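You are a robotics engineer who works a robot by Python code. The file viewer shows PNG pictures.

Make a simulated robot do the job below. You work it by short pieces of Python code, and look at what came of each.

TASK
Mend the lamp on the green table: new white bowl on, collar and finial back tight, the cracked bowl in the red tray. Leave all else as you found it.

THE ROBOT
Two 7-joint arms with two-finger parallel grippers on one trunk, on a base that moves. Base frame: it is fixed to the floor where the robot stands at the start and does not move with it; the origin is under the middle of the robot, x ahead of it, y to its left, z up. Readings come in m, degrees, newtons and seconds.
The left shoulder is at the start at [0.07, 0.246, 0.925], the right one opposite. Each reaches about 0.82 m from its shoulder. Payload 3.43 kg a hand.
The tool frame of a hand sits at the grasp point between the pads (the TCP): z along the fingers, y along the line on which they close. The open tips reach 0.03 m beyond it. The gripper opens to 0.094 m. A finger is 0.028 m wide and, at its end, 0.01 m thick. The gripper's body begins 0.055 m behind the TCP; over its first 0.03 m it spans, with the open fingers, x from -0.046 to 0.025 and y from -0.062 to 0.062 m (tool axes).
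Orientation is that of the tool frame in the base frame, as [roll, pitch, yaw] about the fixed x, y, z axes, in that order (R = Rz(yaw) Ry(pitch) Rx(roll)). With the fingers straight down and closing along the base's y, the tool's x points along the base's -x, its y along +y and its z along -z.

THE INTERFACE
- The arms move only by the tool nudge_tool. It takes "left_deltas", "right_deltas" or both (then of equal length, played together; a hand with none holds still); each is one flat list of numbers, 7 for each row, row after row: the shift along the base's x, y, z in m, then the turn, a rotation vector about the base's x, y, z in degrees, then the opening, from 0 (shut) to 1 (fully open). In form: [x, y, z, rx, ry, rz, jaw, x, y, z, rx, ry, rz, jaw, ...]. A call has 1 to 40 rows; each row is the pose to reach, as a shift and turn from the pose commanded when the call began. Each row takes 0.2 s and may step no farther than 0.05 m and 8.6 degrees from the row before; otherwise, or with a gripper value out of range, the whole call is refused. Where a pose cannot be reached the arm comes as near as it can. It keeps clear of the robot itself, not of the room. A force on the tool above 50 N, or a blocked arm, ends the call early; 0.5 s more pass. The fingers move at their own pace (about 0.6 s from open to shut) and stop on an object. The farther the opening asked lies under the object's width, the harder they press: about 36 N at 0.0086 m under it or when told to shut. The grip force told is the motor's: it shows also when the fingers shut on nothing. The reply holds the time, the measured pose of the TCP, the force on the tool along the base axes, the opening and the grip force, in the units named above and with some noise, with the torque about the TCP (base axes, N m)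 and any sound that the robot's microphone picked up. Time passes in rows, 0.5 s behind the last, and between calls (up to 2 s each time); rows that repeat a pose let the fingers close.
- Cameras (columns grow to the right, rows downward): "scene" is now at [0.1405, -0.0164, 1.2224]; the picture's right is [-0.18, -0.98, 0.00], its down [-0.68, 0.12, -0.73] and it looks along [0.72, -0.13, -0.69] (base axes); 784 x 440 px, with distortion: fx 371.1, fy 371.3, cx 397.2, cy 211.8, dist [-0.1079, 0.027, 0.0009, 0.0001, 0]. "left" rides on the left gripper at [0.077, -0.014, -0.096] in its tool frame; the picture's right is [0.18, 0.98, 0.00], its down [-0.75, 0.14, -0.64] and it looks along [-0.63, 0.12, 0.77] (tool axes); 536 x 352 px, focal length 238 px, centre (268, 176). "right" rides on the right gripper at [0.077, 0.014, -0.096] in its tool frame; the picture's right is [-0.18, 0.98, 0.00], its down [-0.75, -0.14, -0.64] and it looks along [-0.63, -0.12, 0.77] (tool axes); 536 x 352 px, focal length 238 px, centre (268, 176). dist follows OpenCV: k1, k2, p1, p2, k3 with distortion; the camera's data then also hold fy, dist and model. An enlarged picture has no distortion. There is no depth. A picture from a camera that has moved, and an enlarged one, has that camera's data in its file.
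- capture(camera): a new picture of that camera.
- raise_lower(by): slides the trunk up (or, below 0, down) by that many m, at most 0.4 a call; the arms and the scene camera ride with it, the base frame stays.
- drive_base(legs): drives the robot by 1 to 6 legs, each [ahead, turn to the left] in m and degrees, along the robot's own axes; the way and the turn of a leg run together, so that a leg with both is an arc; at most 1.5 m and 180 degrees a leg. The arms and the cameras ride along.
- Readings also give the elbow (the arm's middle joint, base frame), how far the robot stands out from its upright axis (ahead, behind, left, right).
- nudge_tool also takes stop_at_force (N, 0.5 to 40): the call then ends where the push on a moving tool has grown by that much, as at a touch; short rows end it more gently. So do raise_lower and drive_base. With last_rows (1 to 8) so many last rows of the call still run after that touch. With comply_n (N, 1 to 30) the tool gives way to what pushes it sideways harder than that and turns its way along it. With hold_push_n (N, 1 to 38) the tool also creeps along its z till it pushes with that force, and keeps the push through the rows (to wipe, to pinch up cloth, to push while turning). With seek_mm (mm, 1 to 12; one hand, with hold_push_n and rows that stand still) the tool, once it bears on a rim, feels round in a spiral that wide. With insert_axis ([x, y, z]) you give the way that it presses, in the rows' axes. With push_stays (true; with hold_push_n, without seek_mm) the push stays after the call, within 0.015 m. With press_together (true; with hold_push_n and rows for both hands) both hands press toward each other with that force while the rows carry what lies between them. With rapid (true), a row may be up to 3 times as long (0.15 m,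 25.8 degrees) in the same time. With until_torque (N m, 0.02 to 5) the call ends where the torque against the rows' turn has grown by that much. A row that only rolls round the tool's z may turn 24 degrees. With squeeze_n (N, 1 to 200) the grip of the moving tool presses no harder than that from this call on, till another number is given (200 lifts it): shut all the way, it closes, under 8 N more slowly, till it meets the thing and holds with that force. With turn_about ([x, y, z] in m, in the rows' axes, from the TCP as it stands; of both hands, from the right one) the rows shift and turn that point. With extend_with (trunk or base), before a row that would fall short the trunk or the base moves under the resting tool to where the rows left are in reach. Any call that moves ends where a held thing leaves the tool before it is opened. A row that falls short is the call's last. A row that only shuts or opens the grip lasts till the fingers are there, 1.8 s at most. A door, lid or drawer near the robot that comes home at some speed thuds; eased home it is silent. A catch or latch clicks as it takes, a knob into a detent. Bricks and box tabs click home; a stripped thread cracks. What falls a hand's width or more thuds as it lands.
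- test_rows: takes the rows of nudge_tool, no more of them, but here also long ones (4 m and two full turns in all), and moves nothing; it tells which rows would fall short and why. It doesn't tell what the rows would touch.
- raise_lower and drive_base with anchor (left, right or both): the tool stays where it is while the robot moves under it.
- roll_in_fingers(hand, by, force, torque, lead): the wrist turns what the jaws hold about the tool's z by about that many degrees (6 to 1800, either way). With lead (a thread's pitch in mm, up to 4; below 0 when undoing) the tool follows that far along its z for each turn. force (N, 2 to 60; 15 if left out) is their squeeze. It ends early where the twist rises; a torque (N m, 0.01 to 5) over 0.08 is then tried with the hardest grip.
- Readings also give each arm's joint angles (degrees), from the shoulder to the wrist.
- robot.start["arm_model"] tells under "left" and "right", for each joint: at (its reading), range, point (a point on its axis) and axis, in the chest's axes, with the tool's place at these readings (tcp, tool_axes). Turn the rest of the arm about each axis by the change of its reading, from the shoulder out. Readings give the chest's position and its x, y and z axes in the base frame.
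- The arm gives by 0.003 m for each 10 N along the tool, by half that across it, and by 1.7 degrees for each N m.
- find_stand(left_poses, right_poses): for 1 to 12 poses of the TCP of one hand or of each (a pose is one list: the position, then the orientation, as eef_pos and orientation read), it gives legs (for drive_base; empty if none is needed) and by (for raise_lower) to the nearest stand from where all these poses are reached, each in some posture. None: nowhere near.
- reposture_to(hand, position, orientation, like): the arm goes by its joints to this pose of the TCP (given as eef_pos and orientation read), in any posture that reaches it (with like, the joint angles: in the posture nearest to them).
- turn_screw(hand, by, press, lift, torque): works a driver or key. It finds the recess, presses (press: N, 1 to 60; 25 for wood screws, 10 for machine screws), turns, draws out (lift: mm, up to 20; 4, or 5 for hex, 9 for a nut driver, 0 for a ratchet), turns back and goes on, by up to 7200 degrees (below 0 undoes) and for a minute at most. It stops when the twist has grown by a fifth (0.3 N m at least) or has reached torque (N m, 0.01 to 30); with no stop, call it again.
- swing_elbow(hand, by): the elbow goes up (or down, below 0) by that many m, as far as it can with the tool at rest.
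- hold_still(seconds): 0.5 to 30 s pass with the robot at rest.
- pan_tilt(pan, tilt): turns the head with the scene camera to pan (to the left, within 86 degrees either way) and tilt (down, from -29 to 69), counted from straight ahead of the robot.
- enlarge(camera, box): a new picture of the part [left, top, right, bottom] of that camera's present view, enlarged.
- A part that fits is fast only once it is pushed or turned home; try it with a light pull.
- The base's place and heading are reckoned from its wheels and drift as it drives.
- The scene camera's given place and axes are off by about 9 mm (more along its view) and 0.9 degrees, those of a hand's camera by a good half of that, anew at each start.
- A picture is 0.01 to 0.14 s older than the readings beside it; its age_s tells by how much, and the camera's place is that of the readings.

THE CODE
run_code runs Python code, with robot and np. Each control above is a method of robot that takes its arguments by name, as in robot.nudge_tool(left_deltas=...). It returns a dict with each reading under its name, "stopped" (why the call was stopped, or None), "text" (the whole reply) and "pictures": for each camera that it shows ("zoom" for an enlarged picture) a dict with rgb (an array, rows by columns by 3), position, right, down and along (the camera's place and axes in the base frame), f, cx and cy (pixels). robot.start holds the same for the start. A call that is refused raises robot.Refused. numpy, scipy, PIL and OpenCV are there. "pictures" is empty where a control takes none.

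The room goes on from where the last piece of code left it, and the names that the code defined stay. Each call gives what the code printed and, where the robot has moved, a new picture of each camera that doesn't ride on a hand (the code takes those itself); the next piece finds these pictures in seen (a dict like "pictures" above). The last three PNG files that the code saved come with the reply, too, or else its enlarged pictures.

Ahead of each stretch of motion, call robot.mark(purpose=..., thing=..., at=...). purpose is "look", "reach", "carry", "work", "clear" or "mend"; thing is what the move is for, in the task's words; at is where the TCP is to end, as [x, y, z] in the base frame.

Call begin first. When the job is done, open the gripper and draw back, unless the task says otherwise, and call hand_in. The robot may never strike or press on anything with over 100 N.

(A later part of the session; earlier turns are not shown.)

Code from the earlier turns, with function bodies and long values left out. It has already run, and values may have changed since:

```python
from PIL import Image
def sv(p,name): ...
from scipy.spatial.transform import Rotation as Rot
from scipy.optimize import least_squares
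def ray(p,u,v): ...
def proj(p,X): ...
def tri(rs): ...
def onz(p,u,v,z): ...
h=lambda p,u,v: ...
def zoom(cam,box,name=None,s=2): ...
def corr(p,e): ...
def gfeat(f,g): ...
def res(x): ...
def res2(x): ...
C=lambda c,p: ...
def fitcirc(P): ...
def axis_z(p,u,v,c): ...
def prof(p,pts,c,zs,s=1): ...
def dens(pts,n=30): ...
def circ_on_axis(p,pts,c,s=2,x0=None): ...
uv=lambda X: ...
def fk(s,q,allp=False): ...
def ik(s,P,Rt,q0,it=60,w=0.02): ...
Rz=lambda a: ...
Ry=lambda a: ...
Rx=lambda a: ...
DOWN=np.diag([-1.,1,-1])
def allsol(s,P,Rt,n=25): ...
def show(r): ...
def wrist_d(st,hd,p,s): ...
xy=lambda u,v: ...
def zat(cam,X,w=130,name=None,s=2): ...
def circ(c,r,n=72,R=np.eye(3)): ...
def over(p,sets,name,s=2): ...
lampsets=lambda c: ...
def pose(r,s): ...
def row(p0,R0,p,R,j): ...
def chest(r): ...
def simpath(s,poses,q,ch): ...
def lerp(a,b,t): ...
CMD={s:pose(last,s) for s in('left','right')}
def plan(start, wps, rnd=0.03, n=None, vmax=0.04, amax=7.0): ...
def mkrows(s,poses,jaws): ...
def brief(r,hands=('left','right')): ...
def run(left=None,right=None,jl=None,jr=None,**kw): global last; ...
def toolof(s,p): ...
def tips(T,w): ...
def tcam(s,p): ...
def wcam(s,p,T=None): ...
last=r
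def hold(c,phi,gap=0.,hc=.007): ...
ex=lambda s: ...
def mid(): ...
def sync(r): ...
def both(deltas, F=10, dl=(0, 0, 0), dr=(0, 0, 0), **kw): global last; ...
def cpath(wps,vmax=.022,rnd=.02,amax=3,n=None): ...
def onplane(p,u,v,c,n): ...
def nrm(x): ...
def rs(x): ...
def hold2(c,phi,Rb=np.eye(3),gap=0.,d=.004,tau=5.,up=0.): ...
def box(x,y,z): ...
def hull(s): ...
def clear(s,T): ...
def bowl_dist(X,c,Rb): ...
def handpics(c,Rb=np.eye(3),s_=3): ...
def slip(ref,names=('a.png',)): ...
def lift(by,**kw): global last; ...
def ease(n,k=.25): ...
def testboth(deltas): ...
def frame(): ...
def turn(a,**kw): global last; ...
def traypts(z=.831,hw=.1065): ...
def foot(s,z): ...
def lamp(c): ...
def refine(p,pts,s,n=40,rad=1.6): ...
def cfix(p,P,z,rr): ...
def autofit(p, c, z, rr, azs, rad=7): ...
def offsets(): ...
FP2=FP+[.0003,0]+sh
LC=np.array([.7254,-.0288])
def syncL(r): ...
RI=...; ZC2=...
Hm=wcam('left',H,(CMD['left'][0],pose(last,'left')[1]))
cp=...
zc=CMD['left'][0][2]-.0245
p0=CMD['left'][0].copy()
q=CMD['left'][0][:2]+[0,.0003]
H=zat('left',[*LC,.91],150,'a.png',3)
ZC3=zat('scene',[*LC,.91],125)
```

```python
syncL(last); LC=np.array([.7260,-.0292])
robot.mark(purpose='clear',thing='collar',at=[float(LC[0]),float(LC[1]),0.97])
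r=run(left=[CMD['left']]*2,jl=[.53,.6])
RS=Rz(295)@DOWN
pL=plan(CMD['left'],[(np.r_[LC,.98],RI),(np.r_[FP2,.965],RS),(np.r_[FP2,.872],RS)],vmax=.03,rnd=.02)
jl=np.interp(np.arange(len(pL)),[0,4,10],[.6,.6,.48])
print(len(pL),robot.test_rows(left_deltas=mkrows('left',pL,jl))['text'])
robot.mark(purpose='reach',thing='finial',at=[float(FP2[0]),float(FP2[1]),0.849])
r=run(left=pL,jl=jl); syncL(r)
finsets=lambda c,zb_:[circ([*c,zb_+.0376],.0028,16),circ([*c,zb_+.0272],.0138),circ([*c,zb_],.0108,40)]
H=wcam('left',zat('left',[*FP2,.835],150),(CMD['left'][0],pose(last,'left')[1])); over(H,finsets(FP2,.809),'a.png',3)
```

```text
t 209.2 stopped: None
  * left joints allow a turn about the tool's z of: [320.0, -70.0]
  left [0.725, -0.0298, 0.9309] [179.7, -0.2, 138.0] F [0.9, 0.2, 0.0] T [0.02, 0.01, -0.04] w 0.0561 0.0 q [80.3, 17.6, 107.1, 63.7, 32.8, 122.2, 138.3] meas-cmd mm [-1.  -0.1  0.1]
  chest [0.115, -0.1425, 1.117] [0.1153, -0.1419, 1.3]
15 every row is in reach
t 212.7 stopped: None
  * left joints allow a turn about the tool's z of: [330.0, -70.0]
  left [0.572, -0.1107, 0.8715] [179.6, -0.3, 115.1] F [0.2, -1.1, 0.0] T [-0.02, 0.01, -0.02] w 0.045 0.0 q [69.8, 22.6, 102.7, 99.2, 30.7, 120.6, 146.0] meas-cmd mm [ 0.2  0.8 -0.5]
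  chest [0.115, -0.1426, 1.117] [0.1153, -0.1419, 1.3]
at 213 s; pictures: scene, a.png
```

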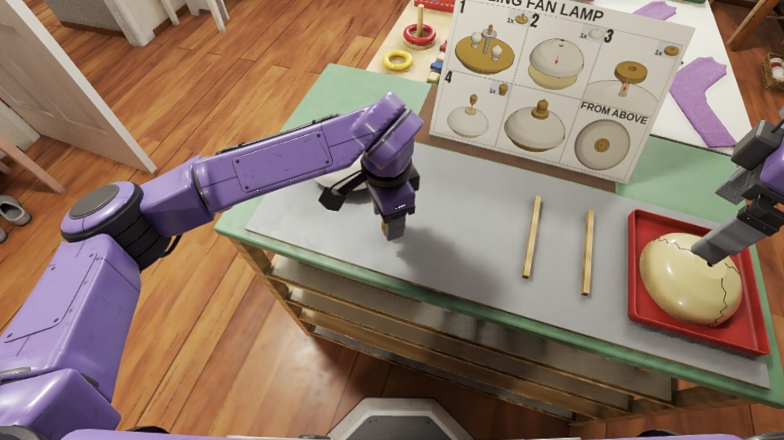

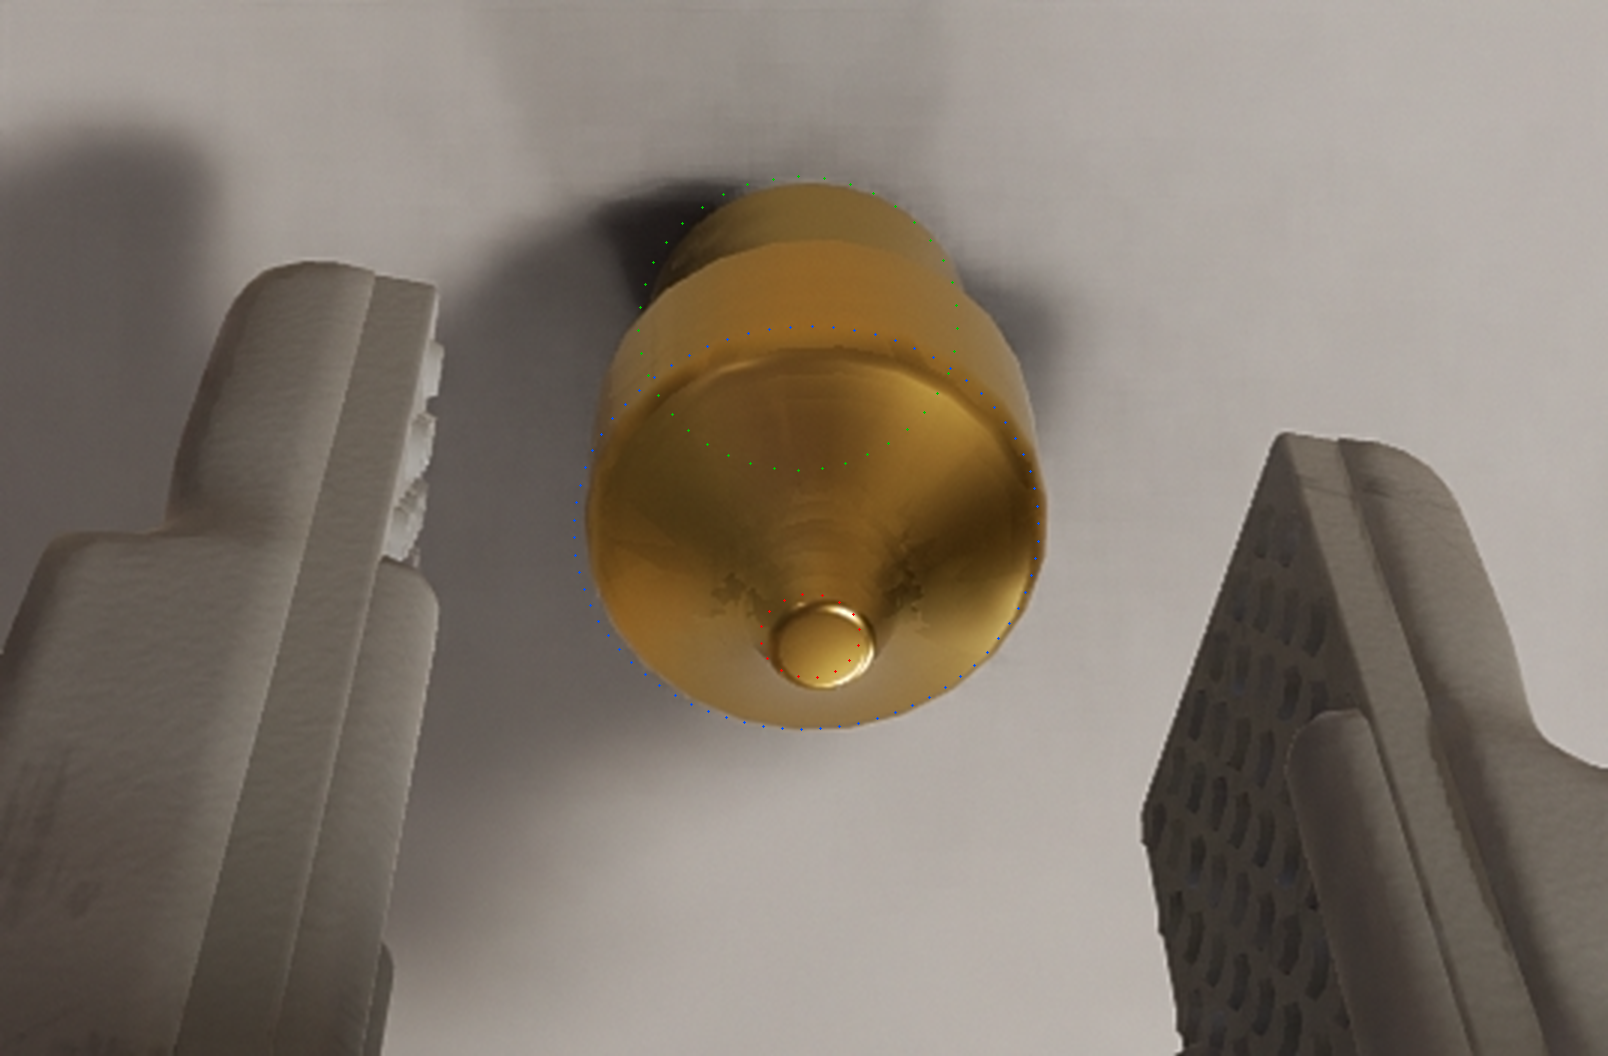

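```python
FP2=onz(H,824/3,645/3,.8466)[:2]; print(FP2,CMD['left'][0])
CMD['left']=(CMD['left'][0],Rot.from_euler('xyz',[179.68,-.22,115.05],degrees=True).as_matrix())
pL=plan(CMD['left'],[(np.r_[FP2,.8487],RS)],n=4)
r=run(left=pL,jl=[.46,.43,.40,.37])
H=wcam('left',zat('left',[*FP2,.832],160),(CMD['left'][0],pose(last,'left')[1])); over(H,finsets(FP2,.809),'a.png',3)
```

```text
[ 0.5728 -0.1116] [ 0.5715 -0.1106  0.8714]
t 214.1 stopped: None
  * left joints allow a turn about the tool's z of: [340.0, -70.0]
  left [0.5717, -0.1124, 0.8479] [179.9, 0.1, 115.1] F [-0.6, -0.8, 0.3] T [0.02, 0.01, -0.01] w 0.0343 0.0 q [67.0, 22.6, 102.3, 98.3, 29.7, 117.7, 146.7] meas-cmd mm [-1.1 -0.8 -0.8]
  chest [0.115, -0.1425, 1.117] [0.1153, -0.1419, 1.3]
at 214 s; pictures: scene, a.png
```

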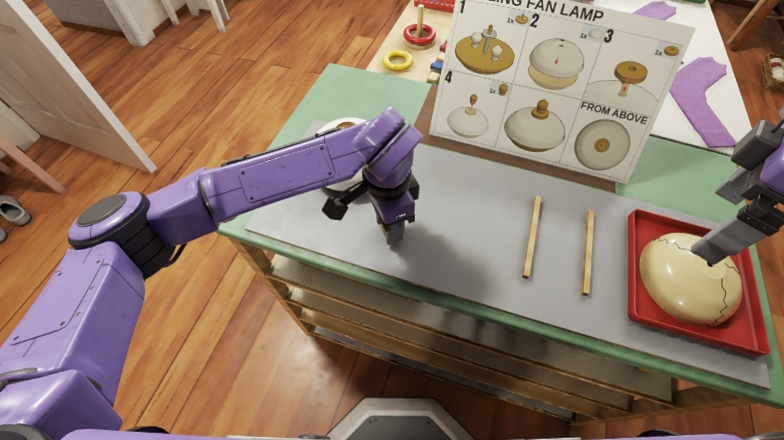

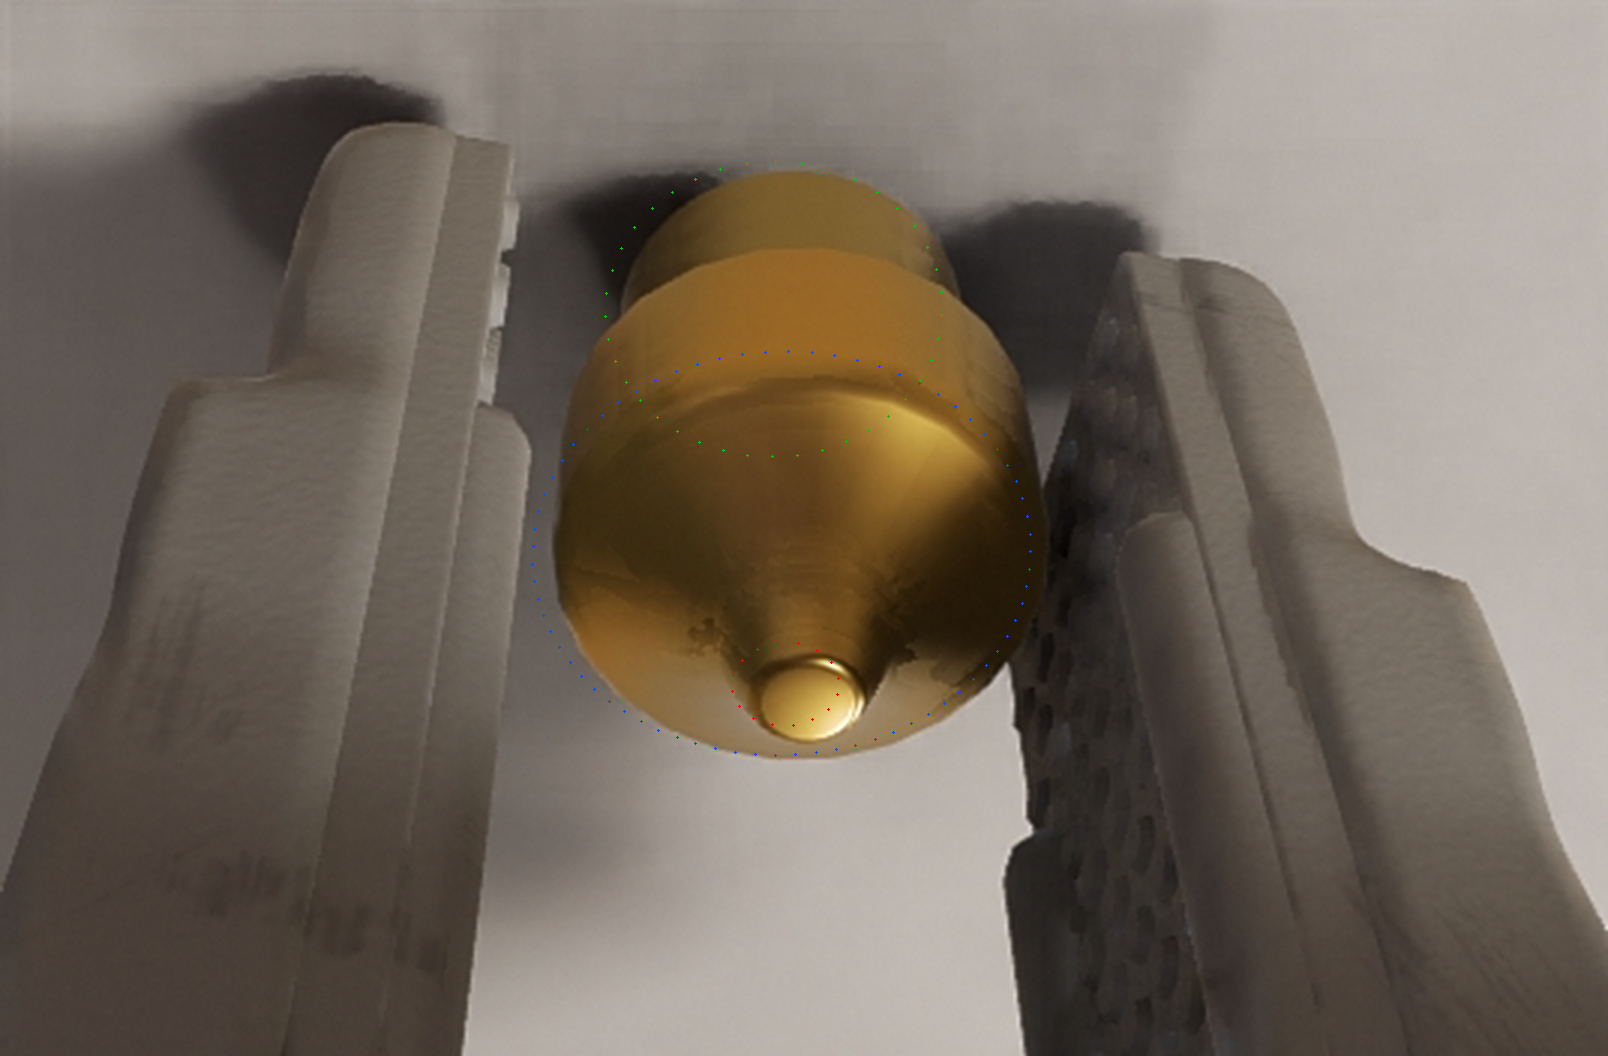

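```python
p0=CMD['left'][0]+[.0008,.0003,0]
r=run(left=[(p0,RS)]*3,jl=[.33,.28,.235])
if .025<r['left_gripper_width']<.029:
    RI=Rz(325)@DOWN
    pL=plan(CMD['left'],[(np.r_[p0[:2],.95],RS),(np.r_[LC-[.02,.01],1.005],RI),(np.r_[LC,.997],RI),(np.r_[LC,.982],RI)],vmax=.03,rnd=.02)
    print(len(pL),robot.test_rows(left_deltas=mkrows('left',pL,.235))['text'])
    robot.mark(purpose='carry',thing='finial',at=[float(LC[0]),float(LC[1]),0.953])
    r=run(left=pL); syncL(r)
    H=wcam('left',zat('left',[*LC,.94],150),(CMD['left'][0],pose(last,'left')[1])); over(H,finsets(CMD['left'][0][:2],CMD['left'][0][2]-.0388)+[circ([*LC,.915],.004,20),circ([*LC,.9055],.023)],'a.png',3)
    ZF2=zat('scene',[*LC,.925],125,'b.png')
```

```text
t 215.1 stopped: None
  * left joints allow a turn about the tool's z of: [340.0, -70.0]
  left [0.5728, -0.1116, 0.8482] [-180.0, 0.0, 115.1] F [0.2, -0.6, 0.1] T [-0.02, -0.04, 0.0] w 0.0264 19.1 q [67.1, 22.5, 102.3, 97.9, 29.8, 117.6, 146.4] meas-cmd mm [-0.8 -0.3 -0.5]
  chest [0.1148, -0.1425, 1.117] [0.1153, -0.1419, 1.3]
14 every row is in reach
t 218.3 stopped: None
  * left joints allow a turn about the tool's z of: [320.0, -70.0]
  left [0.7262, -0.0299, 0.9822] [-179.7, 0.0, 145.0] F [-0.6, -0.6, -0.6] T [0.02, -0.01, -0.02] w 0.0264 18.6 q [86.4, 17.0, 106.5, 61.7, 34.5, 127.3, 141.5] meas-cmd mm [ 0.2 -0.7  0.2]
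  chest [0.1151, -0.1425, 1.117] [0.1153, -0.1419, 1.3]
at 218 s; pictures: scene, a.png, b.png
```

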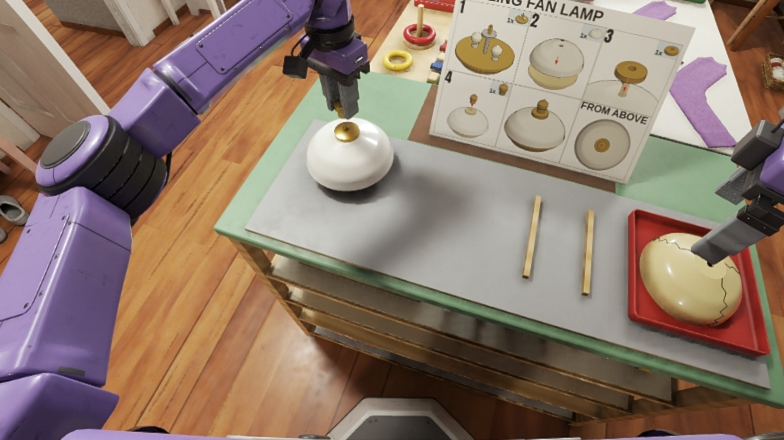

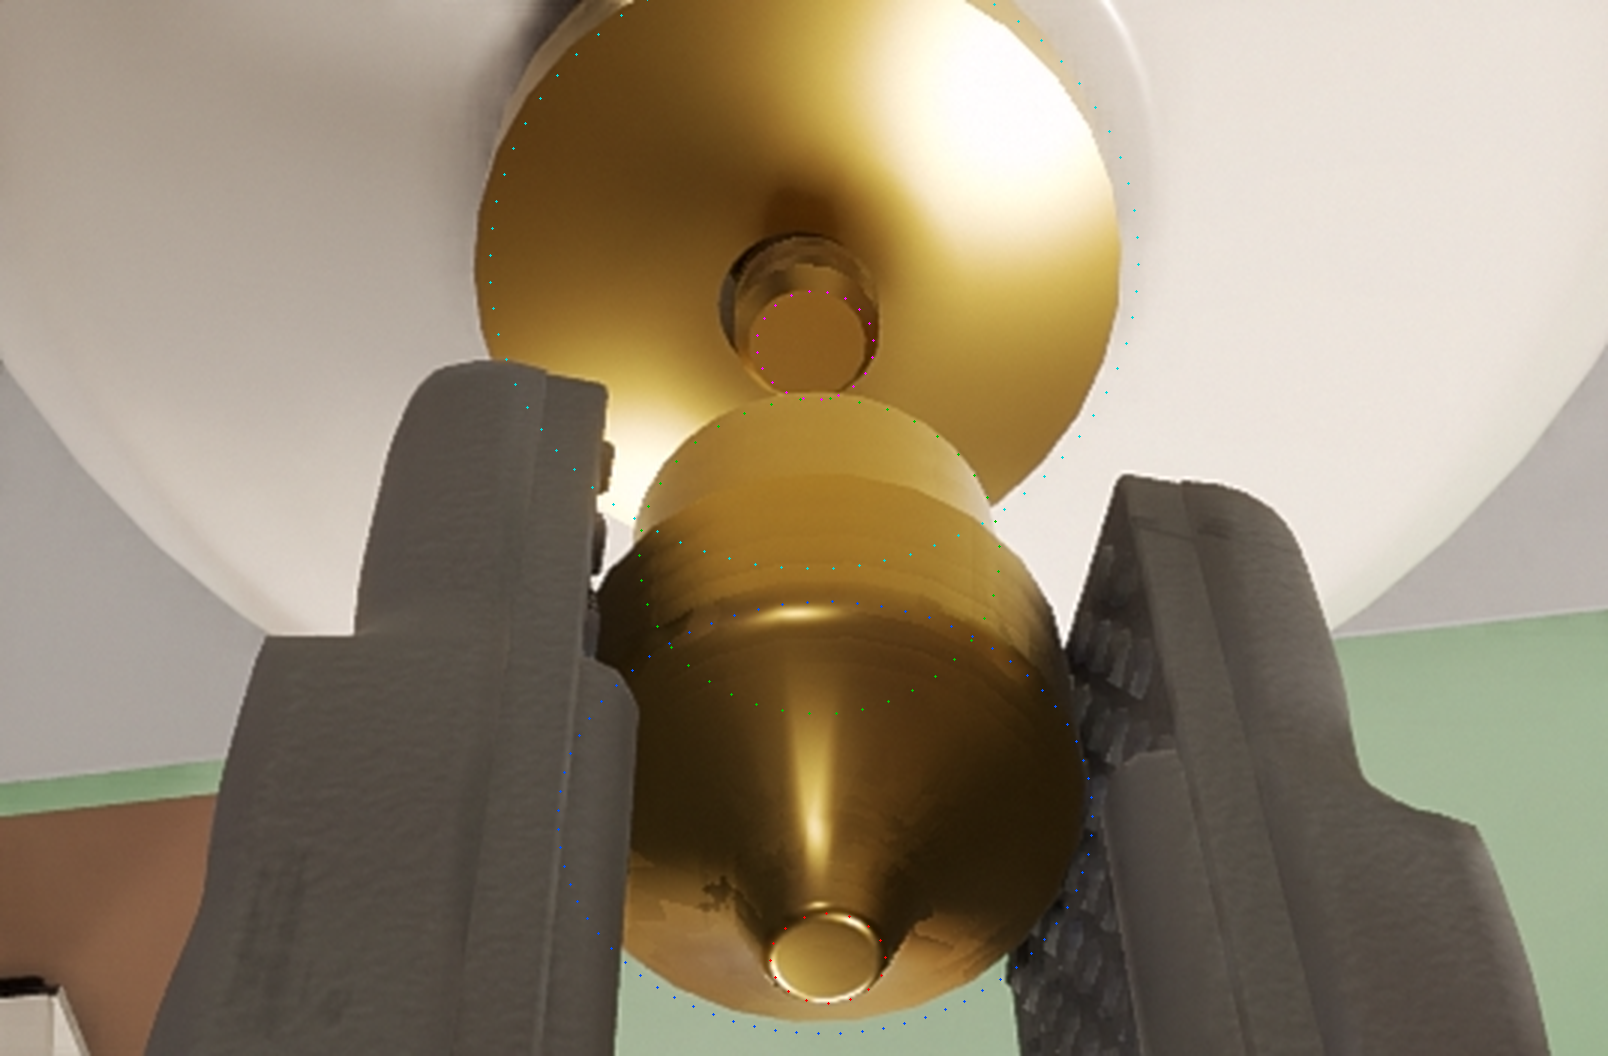

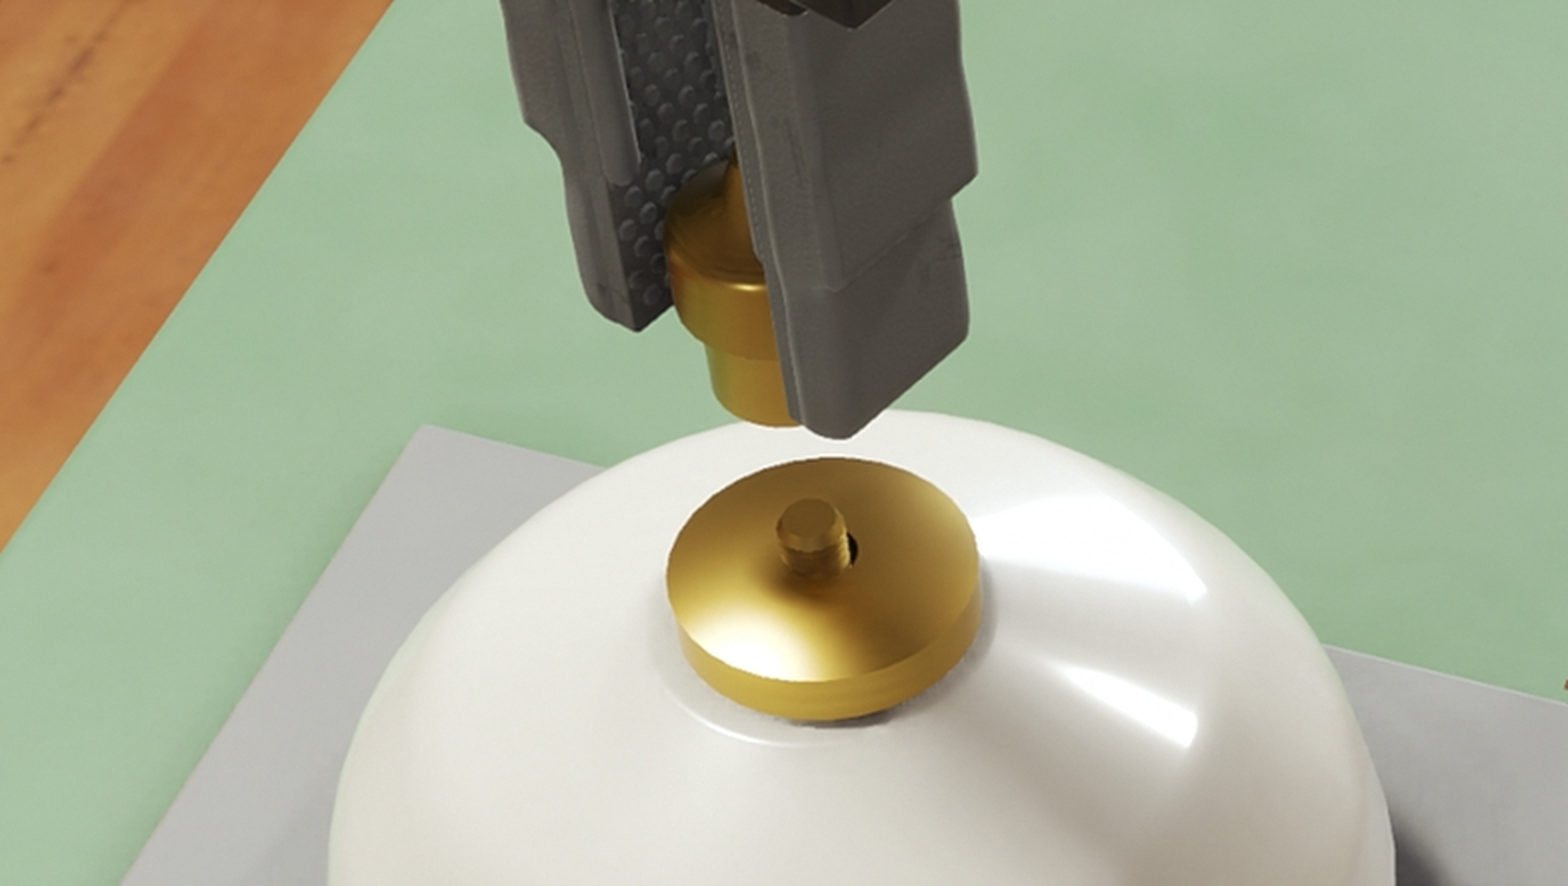

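```python
zf_=CMD['left'][0][2]-.0388
st_h=onz(H,807/3,342/3,.915)[:2]; fb_h=cfix(H,np.array([(640,510),(680,445),(745,403),(815,391),(885,402),(950,445),(988,505)])/3,zf_,.0108)
st_s=onz(ZF2,810/2,518/2,.915)[:2]; fb_s=cfix(ZF2,np.array([(712,385),(722,405),(745,420),(775,427),(798,425)])/2,zf_,.0108)
print(st_h,fb_h,st_s,fb_s,CMD['left'][0])
dq=((st_h-fb_h[0])+(st_s-fb_s[0]))/2; print(1000*(st_h-fb_h[0]),1000*(st_s-fb_s[0]))
q=CMD['left'][0][:2]+dq
if np.linalg.norm(dq)<.002:
    r=run(left=[(np.r_[q,z],RI) for z in (.977,.969,.961,.9562)])
    H=wcam('left',zat('left',[*LC,.925],150),(CMD['left'][0],pose(last,'left')[1])); over(H,finsets(CMD['left'][0][:2],CMD['left'][0][2]-.0388),'a.png',3)
    ZF3=zat('scene',[*LC,.925],125); over(ZF3,[circ([*st_s,.9174],.0108,50),circ([*st_s,.915],.004,20)],'b.png')
```

```text
[ 0.7255 -0.0296] (array([ 0.7259, -0.0295]), np.float64(3.268651208978907e-05)) [ 0.7239 -0.0293] (array([ 0.7235, -0.0297]), np.float64(7.543212239136467e-05)) [ 0.7265 -0.0294  0.9819]
[-0.4209 -0.0677] [0.3877 0.3478]
t 219.5 stopped: None
  * left joints allow a turn about the tool's z of: [320.0, -70.0]
  left [0.7253, -0.0302, 0.9566] [-179.7, 0.1, 144.8] F [0.0, 0.2, -0.9] T [0.02, 0.03, -0.03] w 0.0264 19.1 q [83.3, 17.5, 107.0, 63.0, 34.0, 124.6, 143.4] meas-cmd mm [-1.1 -0.9  0.4]
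  chest [0.1151, -0.1425, 1.117] [0.1153, -0.1419, 1.3]
at 219 s; pictures: scene, a.png, b.png
```

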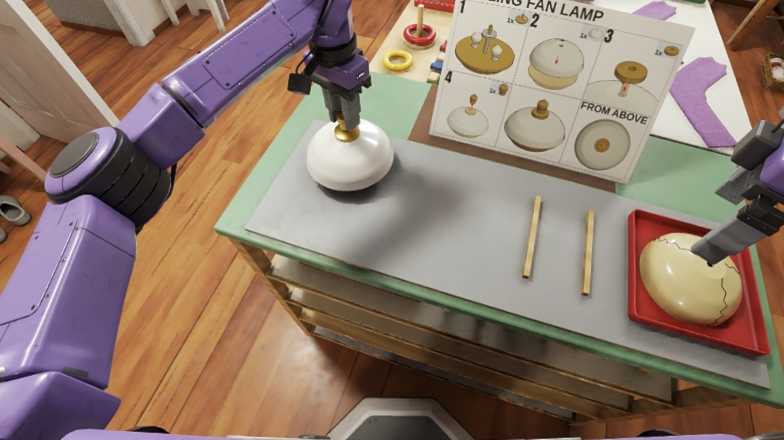

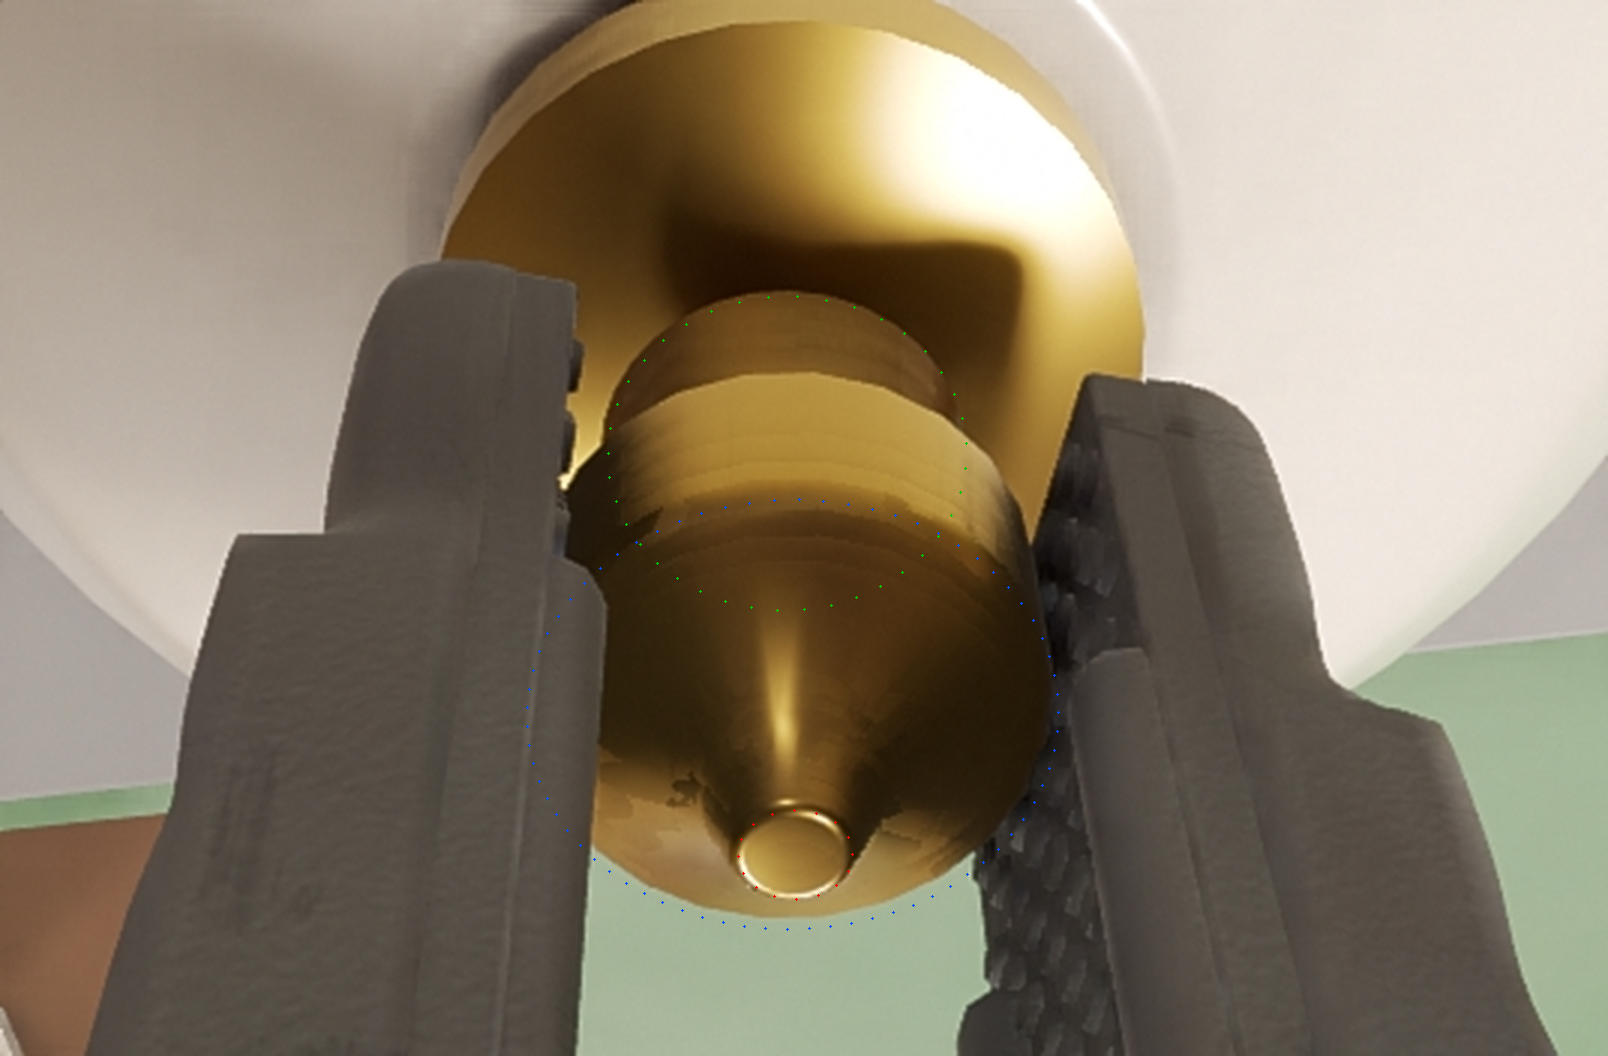

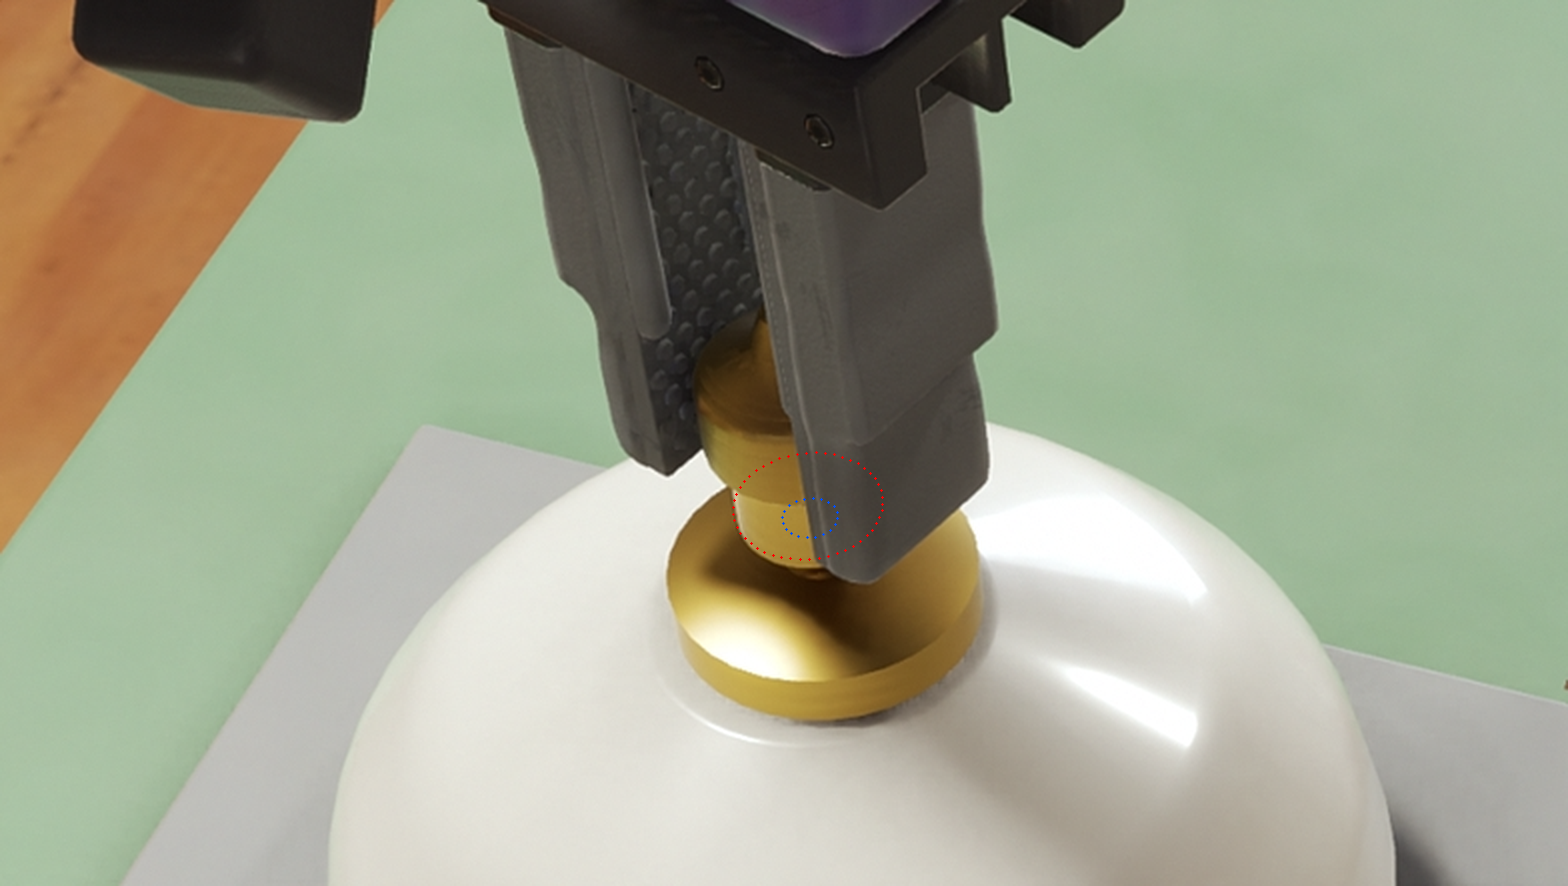

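```python
zf_=CMD['left'][0][2]-.0388
col_h=fitcirc([onz(H,u/3,v/3,.9055) for u,v in [(446,255),(480,180),(545,105),(630,52),(720,24),(800,20),(900,36),(990,80),(1070,150),(1125,240),(1144,340)]])
col_s=fitcirc([onz(ZF3,u/2,v/2,.9055) for u,v in [(667,580),(690,520),(720,492),(690,640),(750,675),(815,682),(890,667),(950,625),(978,565),(965,515)]])
fb_h=cfix(H,np.array([(609,408),(649,343),(714,301),(784,289),(854,300),(919,343),(957,403)])/3,zf_,.0108)
fb_s=cfix(ZF3,np.array([(738,528),(750,548),(775,563),(800,568),(820,567)])/2,zf_,.0108)
print(col_h,col_s,fb_h,fb_s)
print('hand',1000*(col_h[0][:2]+(st_s-col_s[0][:2])-fb_h[0]),'scene',1000*(st_s-fb_s[0]))
```

```text
(array([ 0.7268, -0.0294,  0.0227]), np.float64(0.000170138104843124)) (array([ 0.7233, -0.0301,  0.0228]), np.float64(0.0002998537221692542)) (array([ 0.7259, -0.0293]), np.float64(3.11228380993849e-05)) (array([ 0.7222, -0.0301]), np.float64(1.6777313720212483e-05))
hand [1.5212 0.6774] scene [1.7438 0.797 ]
at 219 s; pictures: none, as the robot has not moved
```

```python
q=CMD['left'][0][:2]+[.0013,.0007]
r=run(left=[(np.r_[q,z],RI) for z in (.9557,.955,.954,.953,.952,.951,.950,.949,.948)],stop_at_force=2.5); syncL(r); print(CMD['left'][0])
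H=wcam('left',zat('left',[*LC,.925],150),(CMD['left'][0],pose(last,'left')[1])); over(H,finsets(CMD['left'][0][:2],CMD['left'][0][2]-.0388)+[circ([*(CMD['left'][0][:2]+[-.0006-.0005,-.0008]),.9055],.0228)],'a.png',3)
ZF3=zat('scene',[*LC,.925],125); over(ZF3,[circ([*st_s,CMD['left'][0][2]-.0388],.0108,50),circ([*st_s,.915],.004,20)],'b.png')
```

```text
t 220.8 stopped: stopped in row 4 (left hand): the force on the tool changed by as much as was asked; the commanded pose now lies on the row's line, as far along as the tool got
  * left joints allow a turn about the tool's z of: [320.0, -60.0]
  * stopped in row 4 (left hand): the force on the tool changed by as much as was asked; the commanded pose now lies on the row's line, as far along as the tool got
  left [0.7262, -0.0301, 0.9553] [-179.7, 0.0, 144.8] F [-0.2, -0.5, 0.0] T [0.06, 0.02, 0.0] w 0.0264 18.8 q [83.1, 17.5, 107.0, 62.9, 34.0, 124.4, 143.4] meas-cmd mm [0. 0. 0.]
  chest [0.1149, -0.1424, 1.117] [0.1153, -0.1419, 1.3]
[ 0.7263 -0.0293  0.955 ]
at 221 s; pictures: scene, a.png, b.png
```

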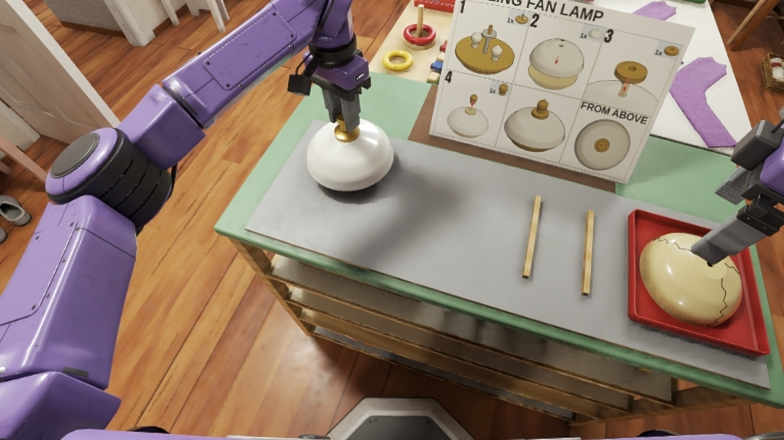

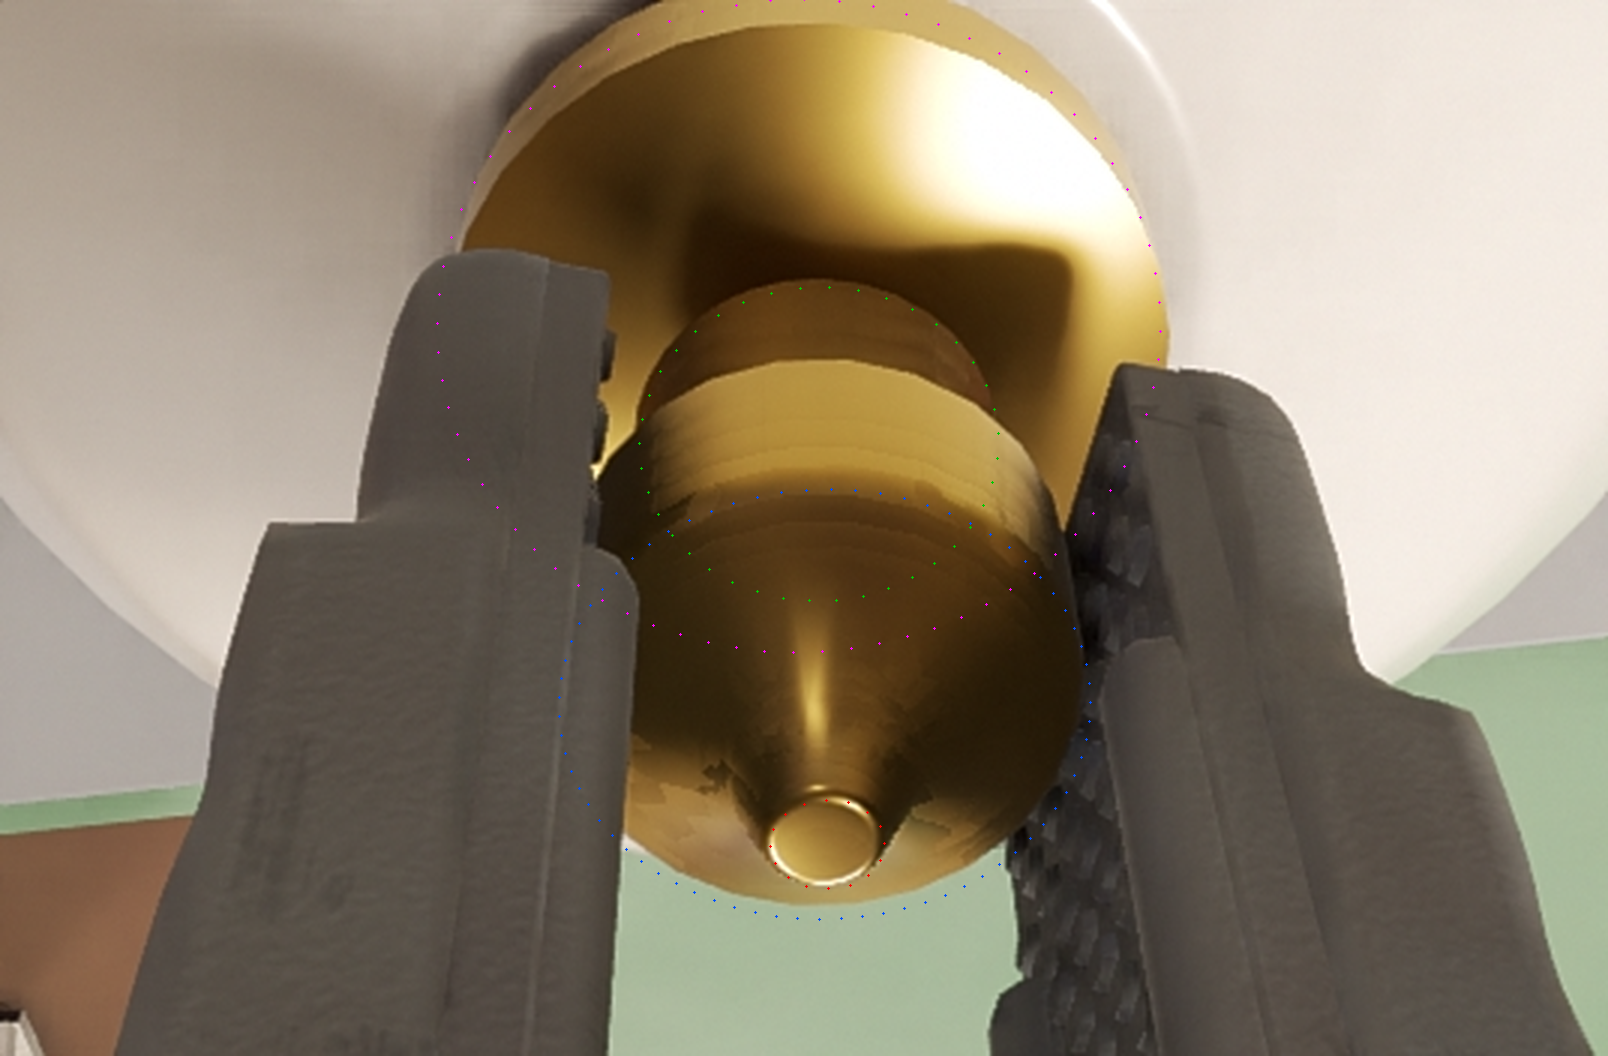

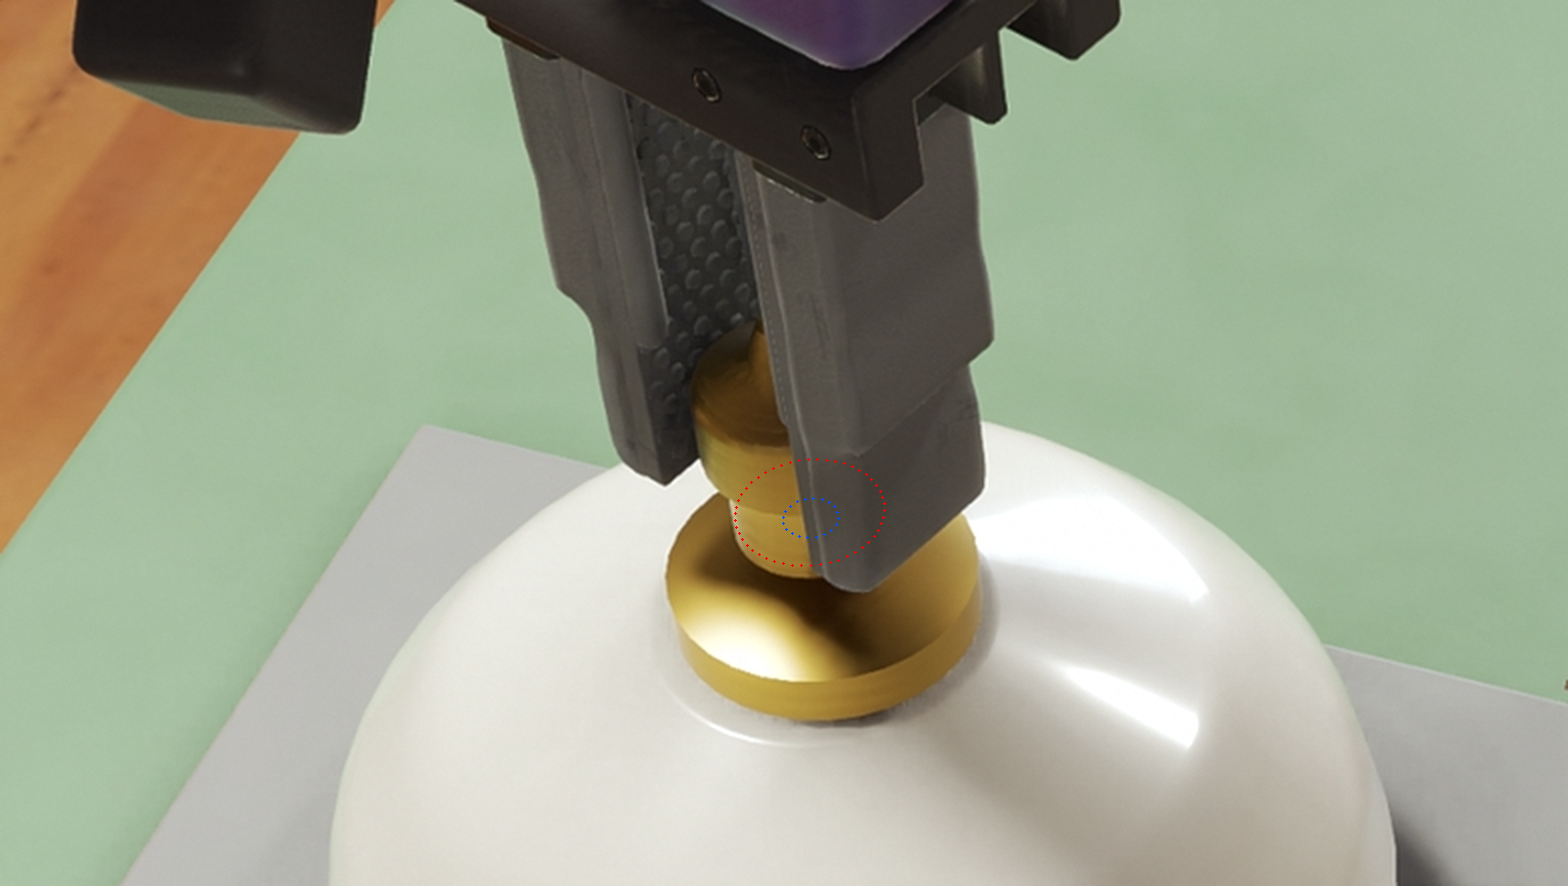

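```python
def crop(p,box,name,k=6):
    im=Image.fromarray(p['rgb']).crop(box); im.resize((im.width*k,im.height*k),Image.BICUBIC).save(name)
Pch=refine(H,[(466,245),(505,175),(565,108),(650,56),(740,28),(820,23),(920,39),(1010,83),(1090,152),(1148,243),(1168,340)],3)
Pcs=np.r_[refine(ZF3,[(720,493),(688,522),(667,580),(690,640),(750,675),(815,682),(890,667),(950,625),(978,565),(966,518)],2)]
Pfh=refine(H,[(642,396),(682,331),(747,289),(817,278),(887,289),(952,331),(990,392)],3)
Pfs=refine(ZF3,[(736,538),(748,557),(773,572),(798,577),(820,577)],2,n=20)
def solve_off(H,Z,Pch,Pcs,Pfh,Pfs):
    ch_=cfix(H,Pch,.9055,.0228)[0]; cs_=cfix(Z,Pcs,.9055,.0228)[0]
    def f(x):
        return np.r_[[np.linalg.norm(onz(H,u,v,x[2])[:2]-ch_-x[:2])-.0108 for u,v in Pfh],[np.linalg.norm(onz(Z,u,v,x[2])[:2]-cs_-x[:2])-.0108 for u,v in Pfs]]*1000
    so_=least_squares(f,[0,0,.915],x_scale=.001,loss='soft_l1',f_scale=.1); return so_.x,so_.fun.std(),cs_
x,sd,cs_=solve_off(H,ZF3,Pch,Pcs,Pfh,Pfs); print('finial-collar',x,sd,'stem-collar',st_s-cs_)
for z in (.913,.914,.915,.916):
    print(z,1000*(cfix(H,Pfh,z,.0108)[0]-cfix(H,Pch,.9055,.0228)[0]-(st_s-cs_)),1000*(cfix(ZF3,Pfs,z,.0108)[0]-st_s))
```

```text
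finial-collar [-0.      0.0005  0.9142] 0.09227454558403368 stem-collar [0.0005 0.0006]
0.913 [ 0.0118 -0.3625] [0.671 0.383]
0.914 [-0.4367 -0.1735] [-18.181    9.5633]
0.915 [-0.8845  0.0152] [-1.3239 -0.1002]
0.916 [-1.3318  0.2035] [-2.3213 -0.3419]
at 221 s; pictures: none, as the robot has not moved
```

```python
robot.mark(purpose='work',thing='finial',at=[float(LC[0]),float(LC[1]),0.948])
angs=np.r_[4,12,np.arange(24,289,16.5),296,300]
rows=sum([[0,0,0,0,0,-float(a_),.235] for a_ in angs],[])
z0=CMD['left'][0][2]
r=robot.nudge_tool(left_deltas=rows,hold_push_n=4,until_torque=.2); last=r; brief(r,('left',)); CMD['left']=pose(r,'left'); syncL(r); print(CMD['left'][0],z0)
H=wcam('left',zat('left',[*LC,.925],160)); over(H,finsets(CMD['left'][0][:2],CMD['left'][0][2]-.0395),'a.png',3)
ZF4=zat('scene',[*LC,.925],125); over(ZF4,[circ([*st_s,.914],.0108,50),circ([*cs_,.9055],.0228)],'b.png')
```

```text
t 225.6 stopped: None
  * left joints allow a turn about the tool's z of: [20.0, -360.0]
  left [0.7266, -0.0286, 0.9532] [-179.8, -0.1, -155.1] F [-2.9, -1.8, 2.0] T [-0.06, 0.04, 0.04] w 0.0264 19.0 q [101.4, 17.8, 74.6, 62.9, 73.7, 101.8, -145.0] meas-cmd mm [ 0.3  0.7 -1.8]
  chest [0.1154, -0.1425, 1.1177] [0.1153, -0.1419, 1.3]
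[ 0.7264 -0.0288  0.9531] 0.9549510955824783
at 226 s; pictures: scene, a.png, b.png
```

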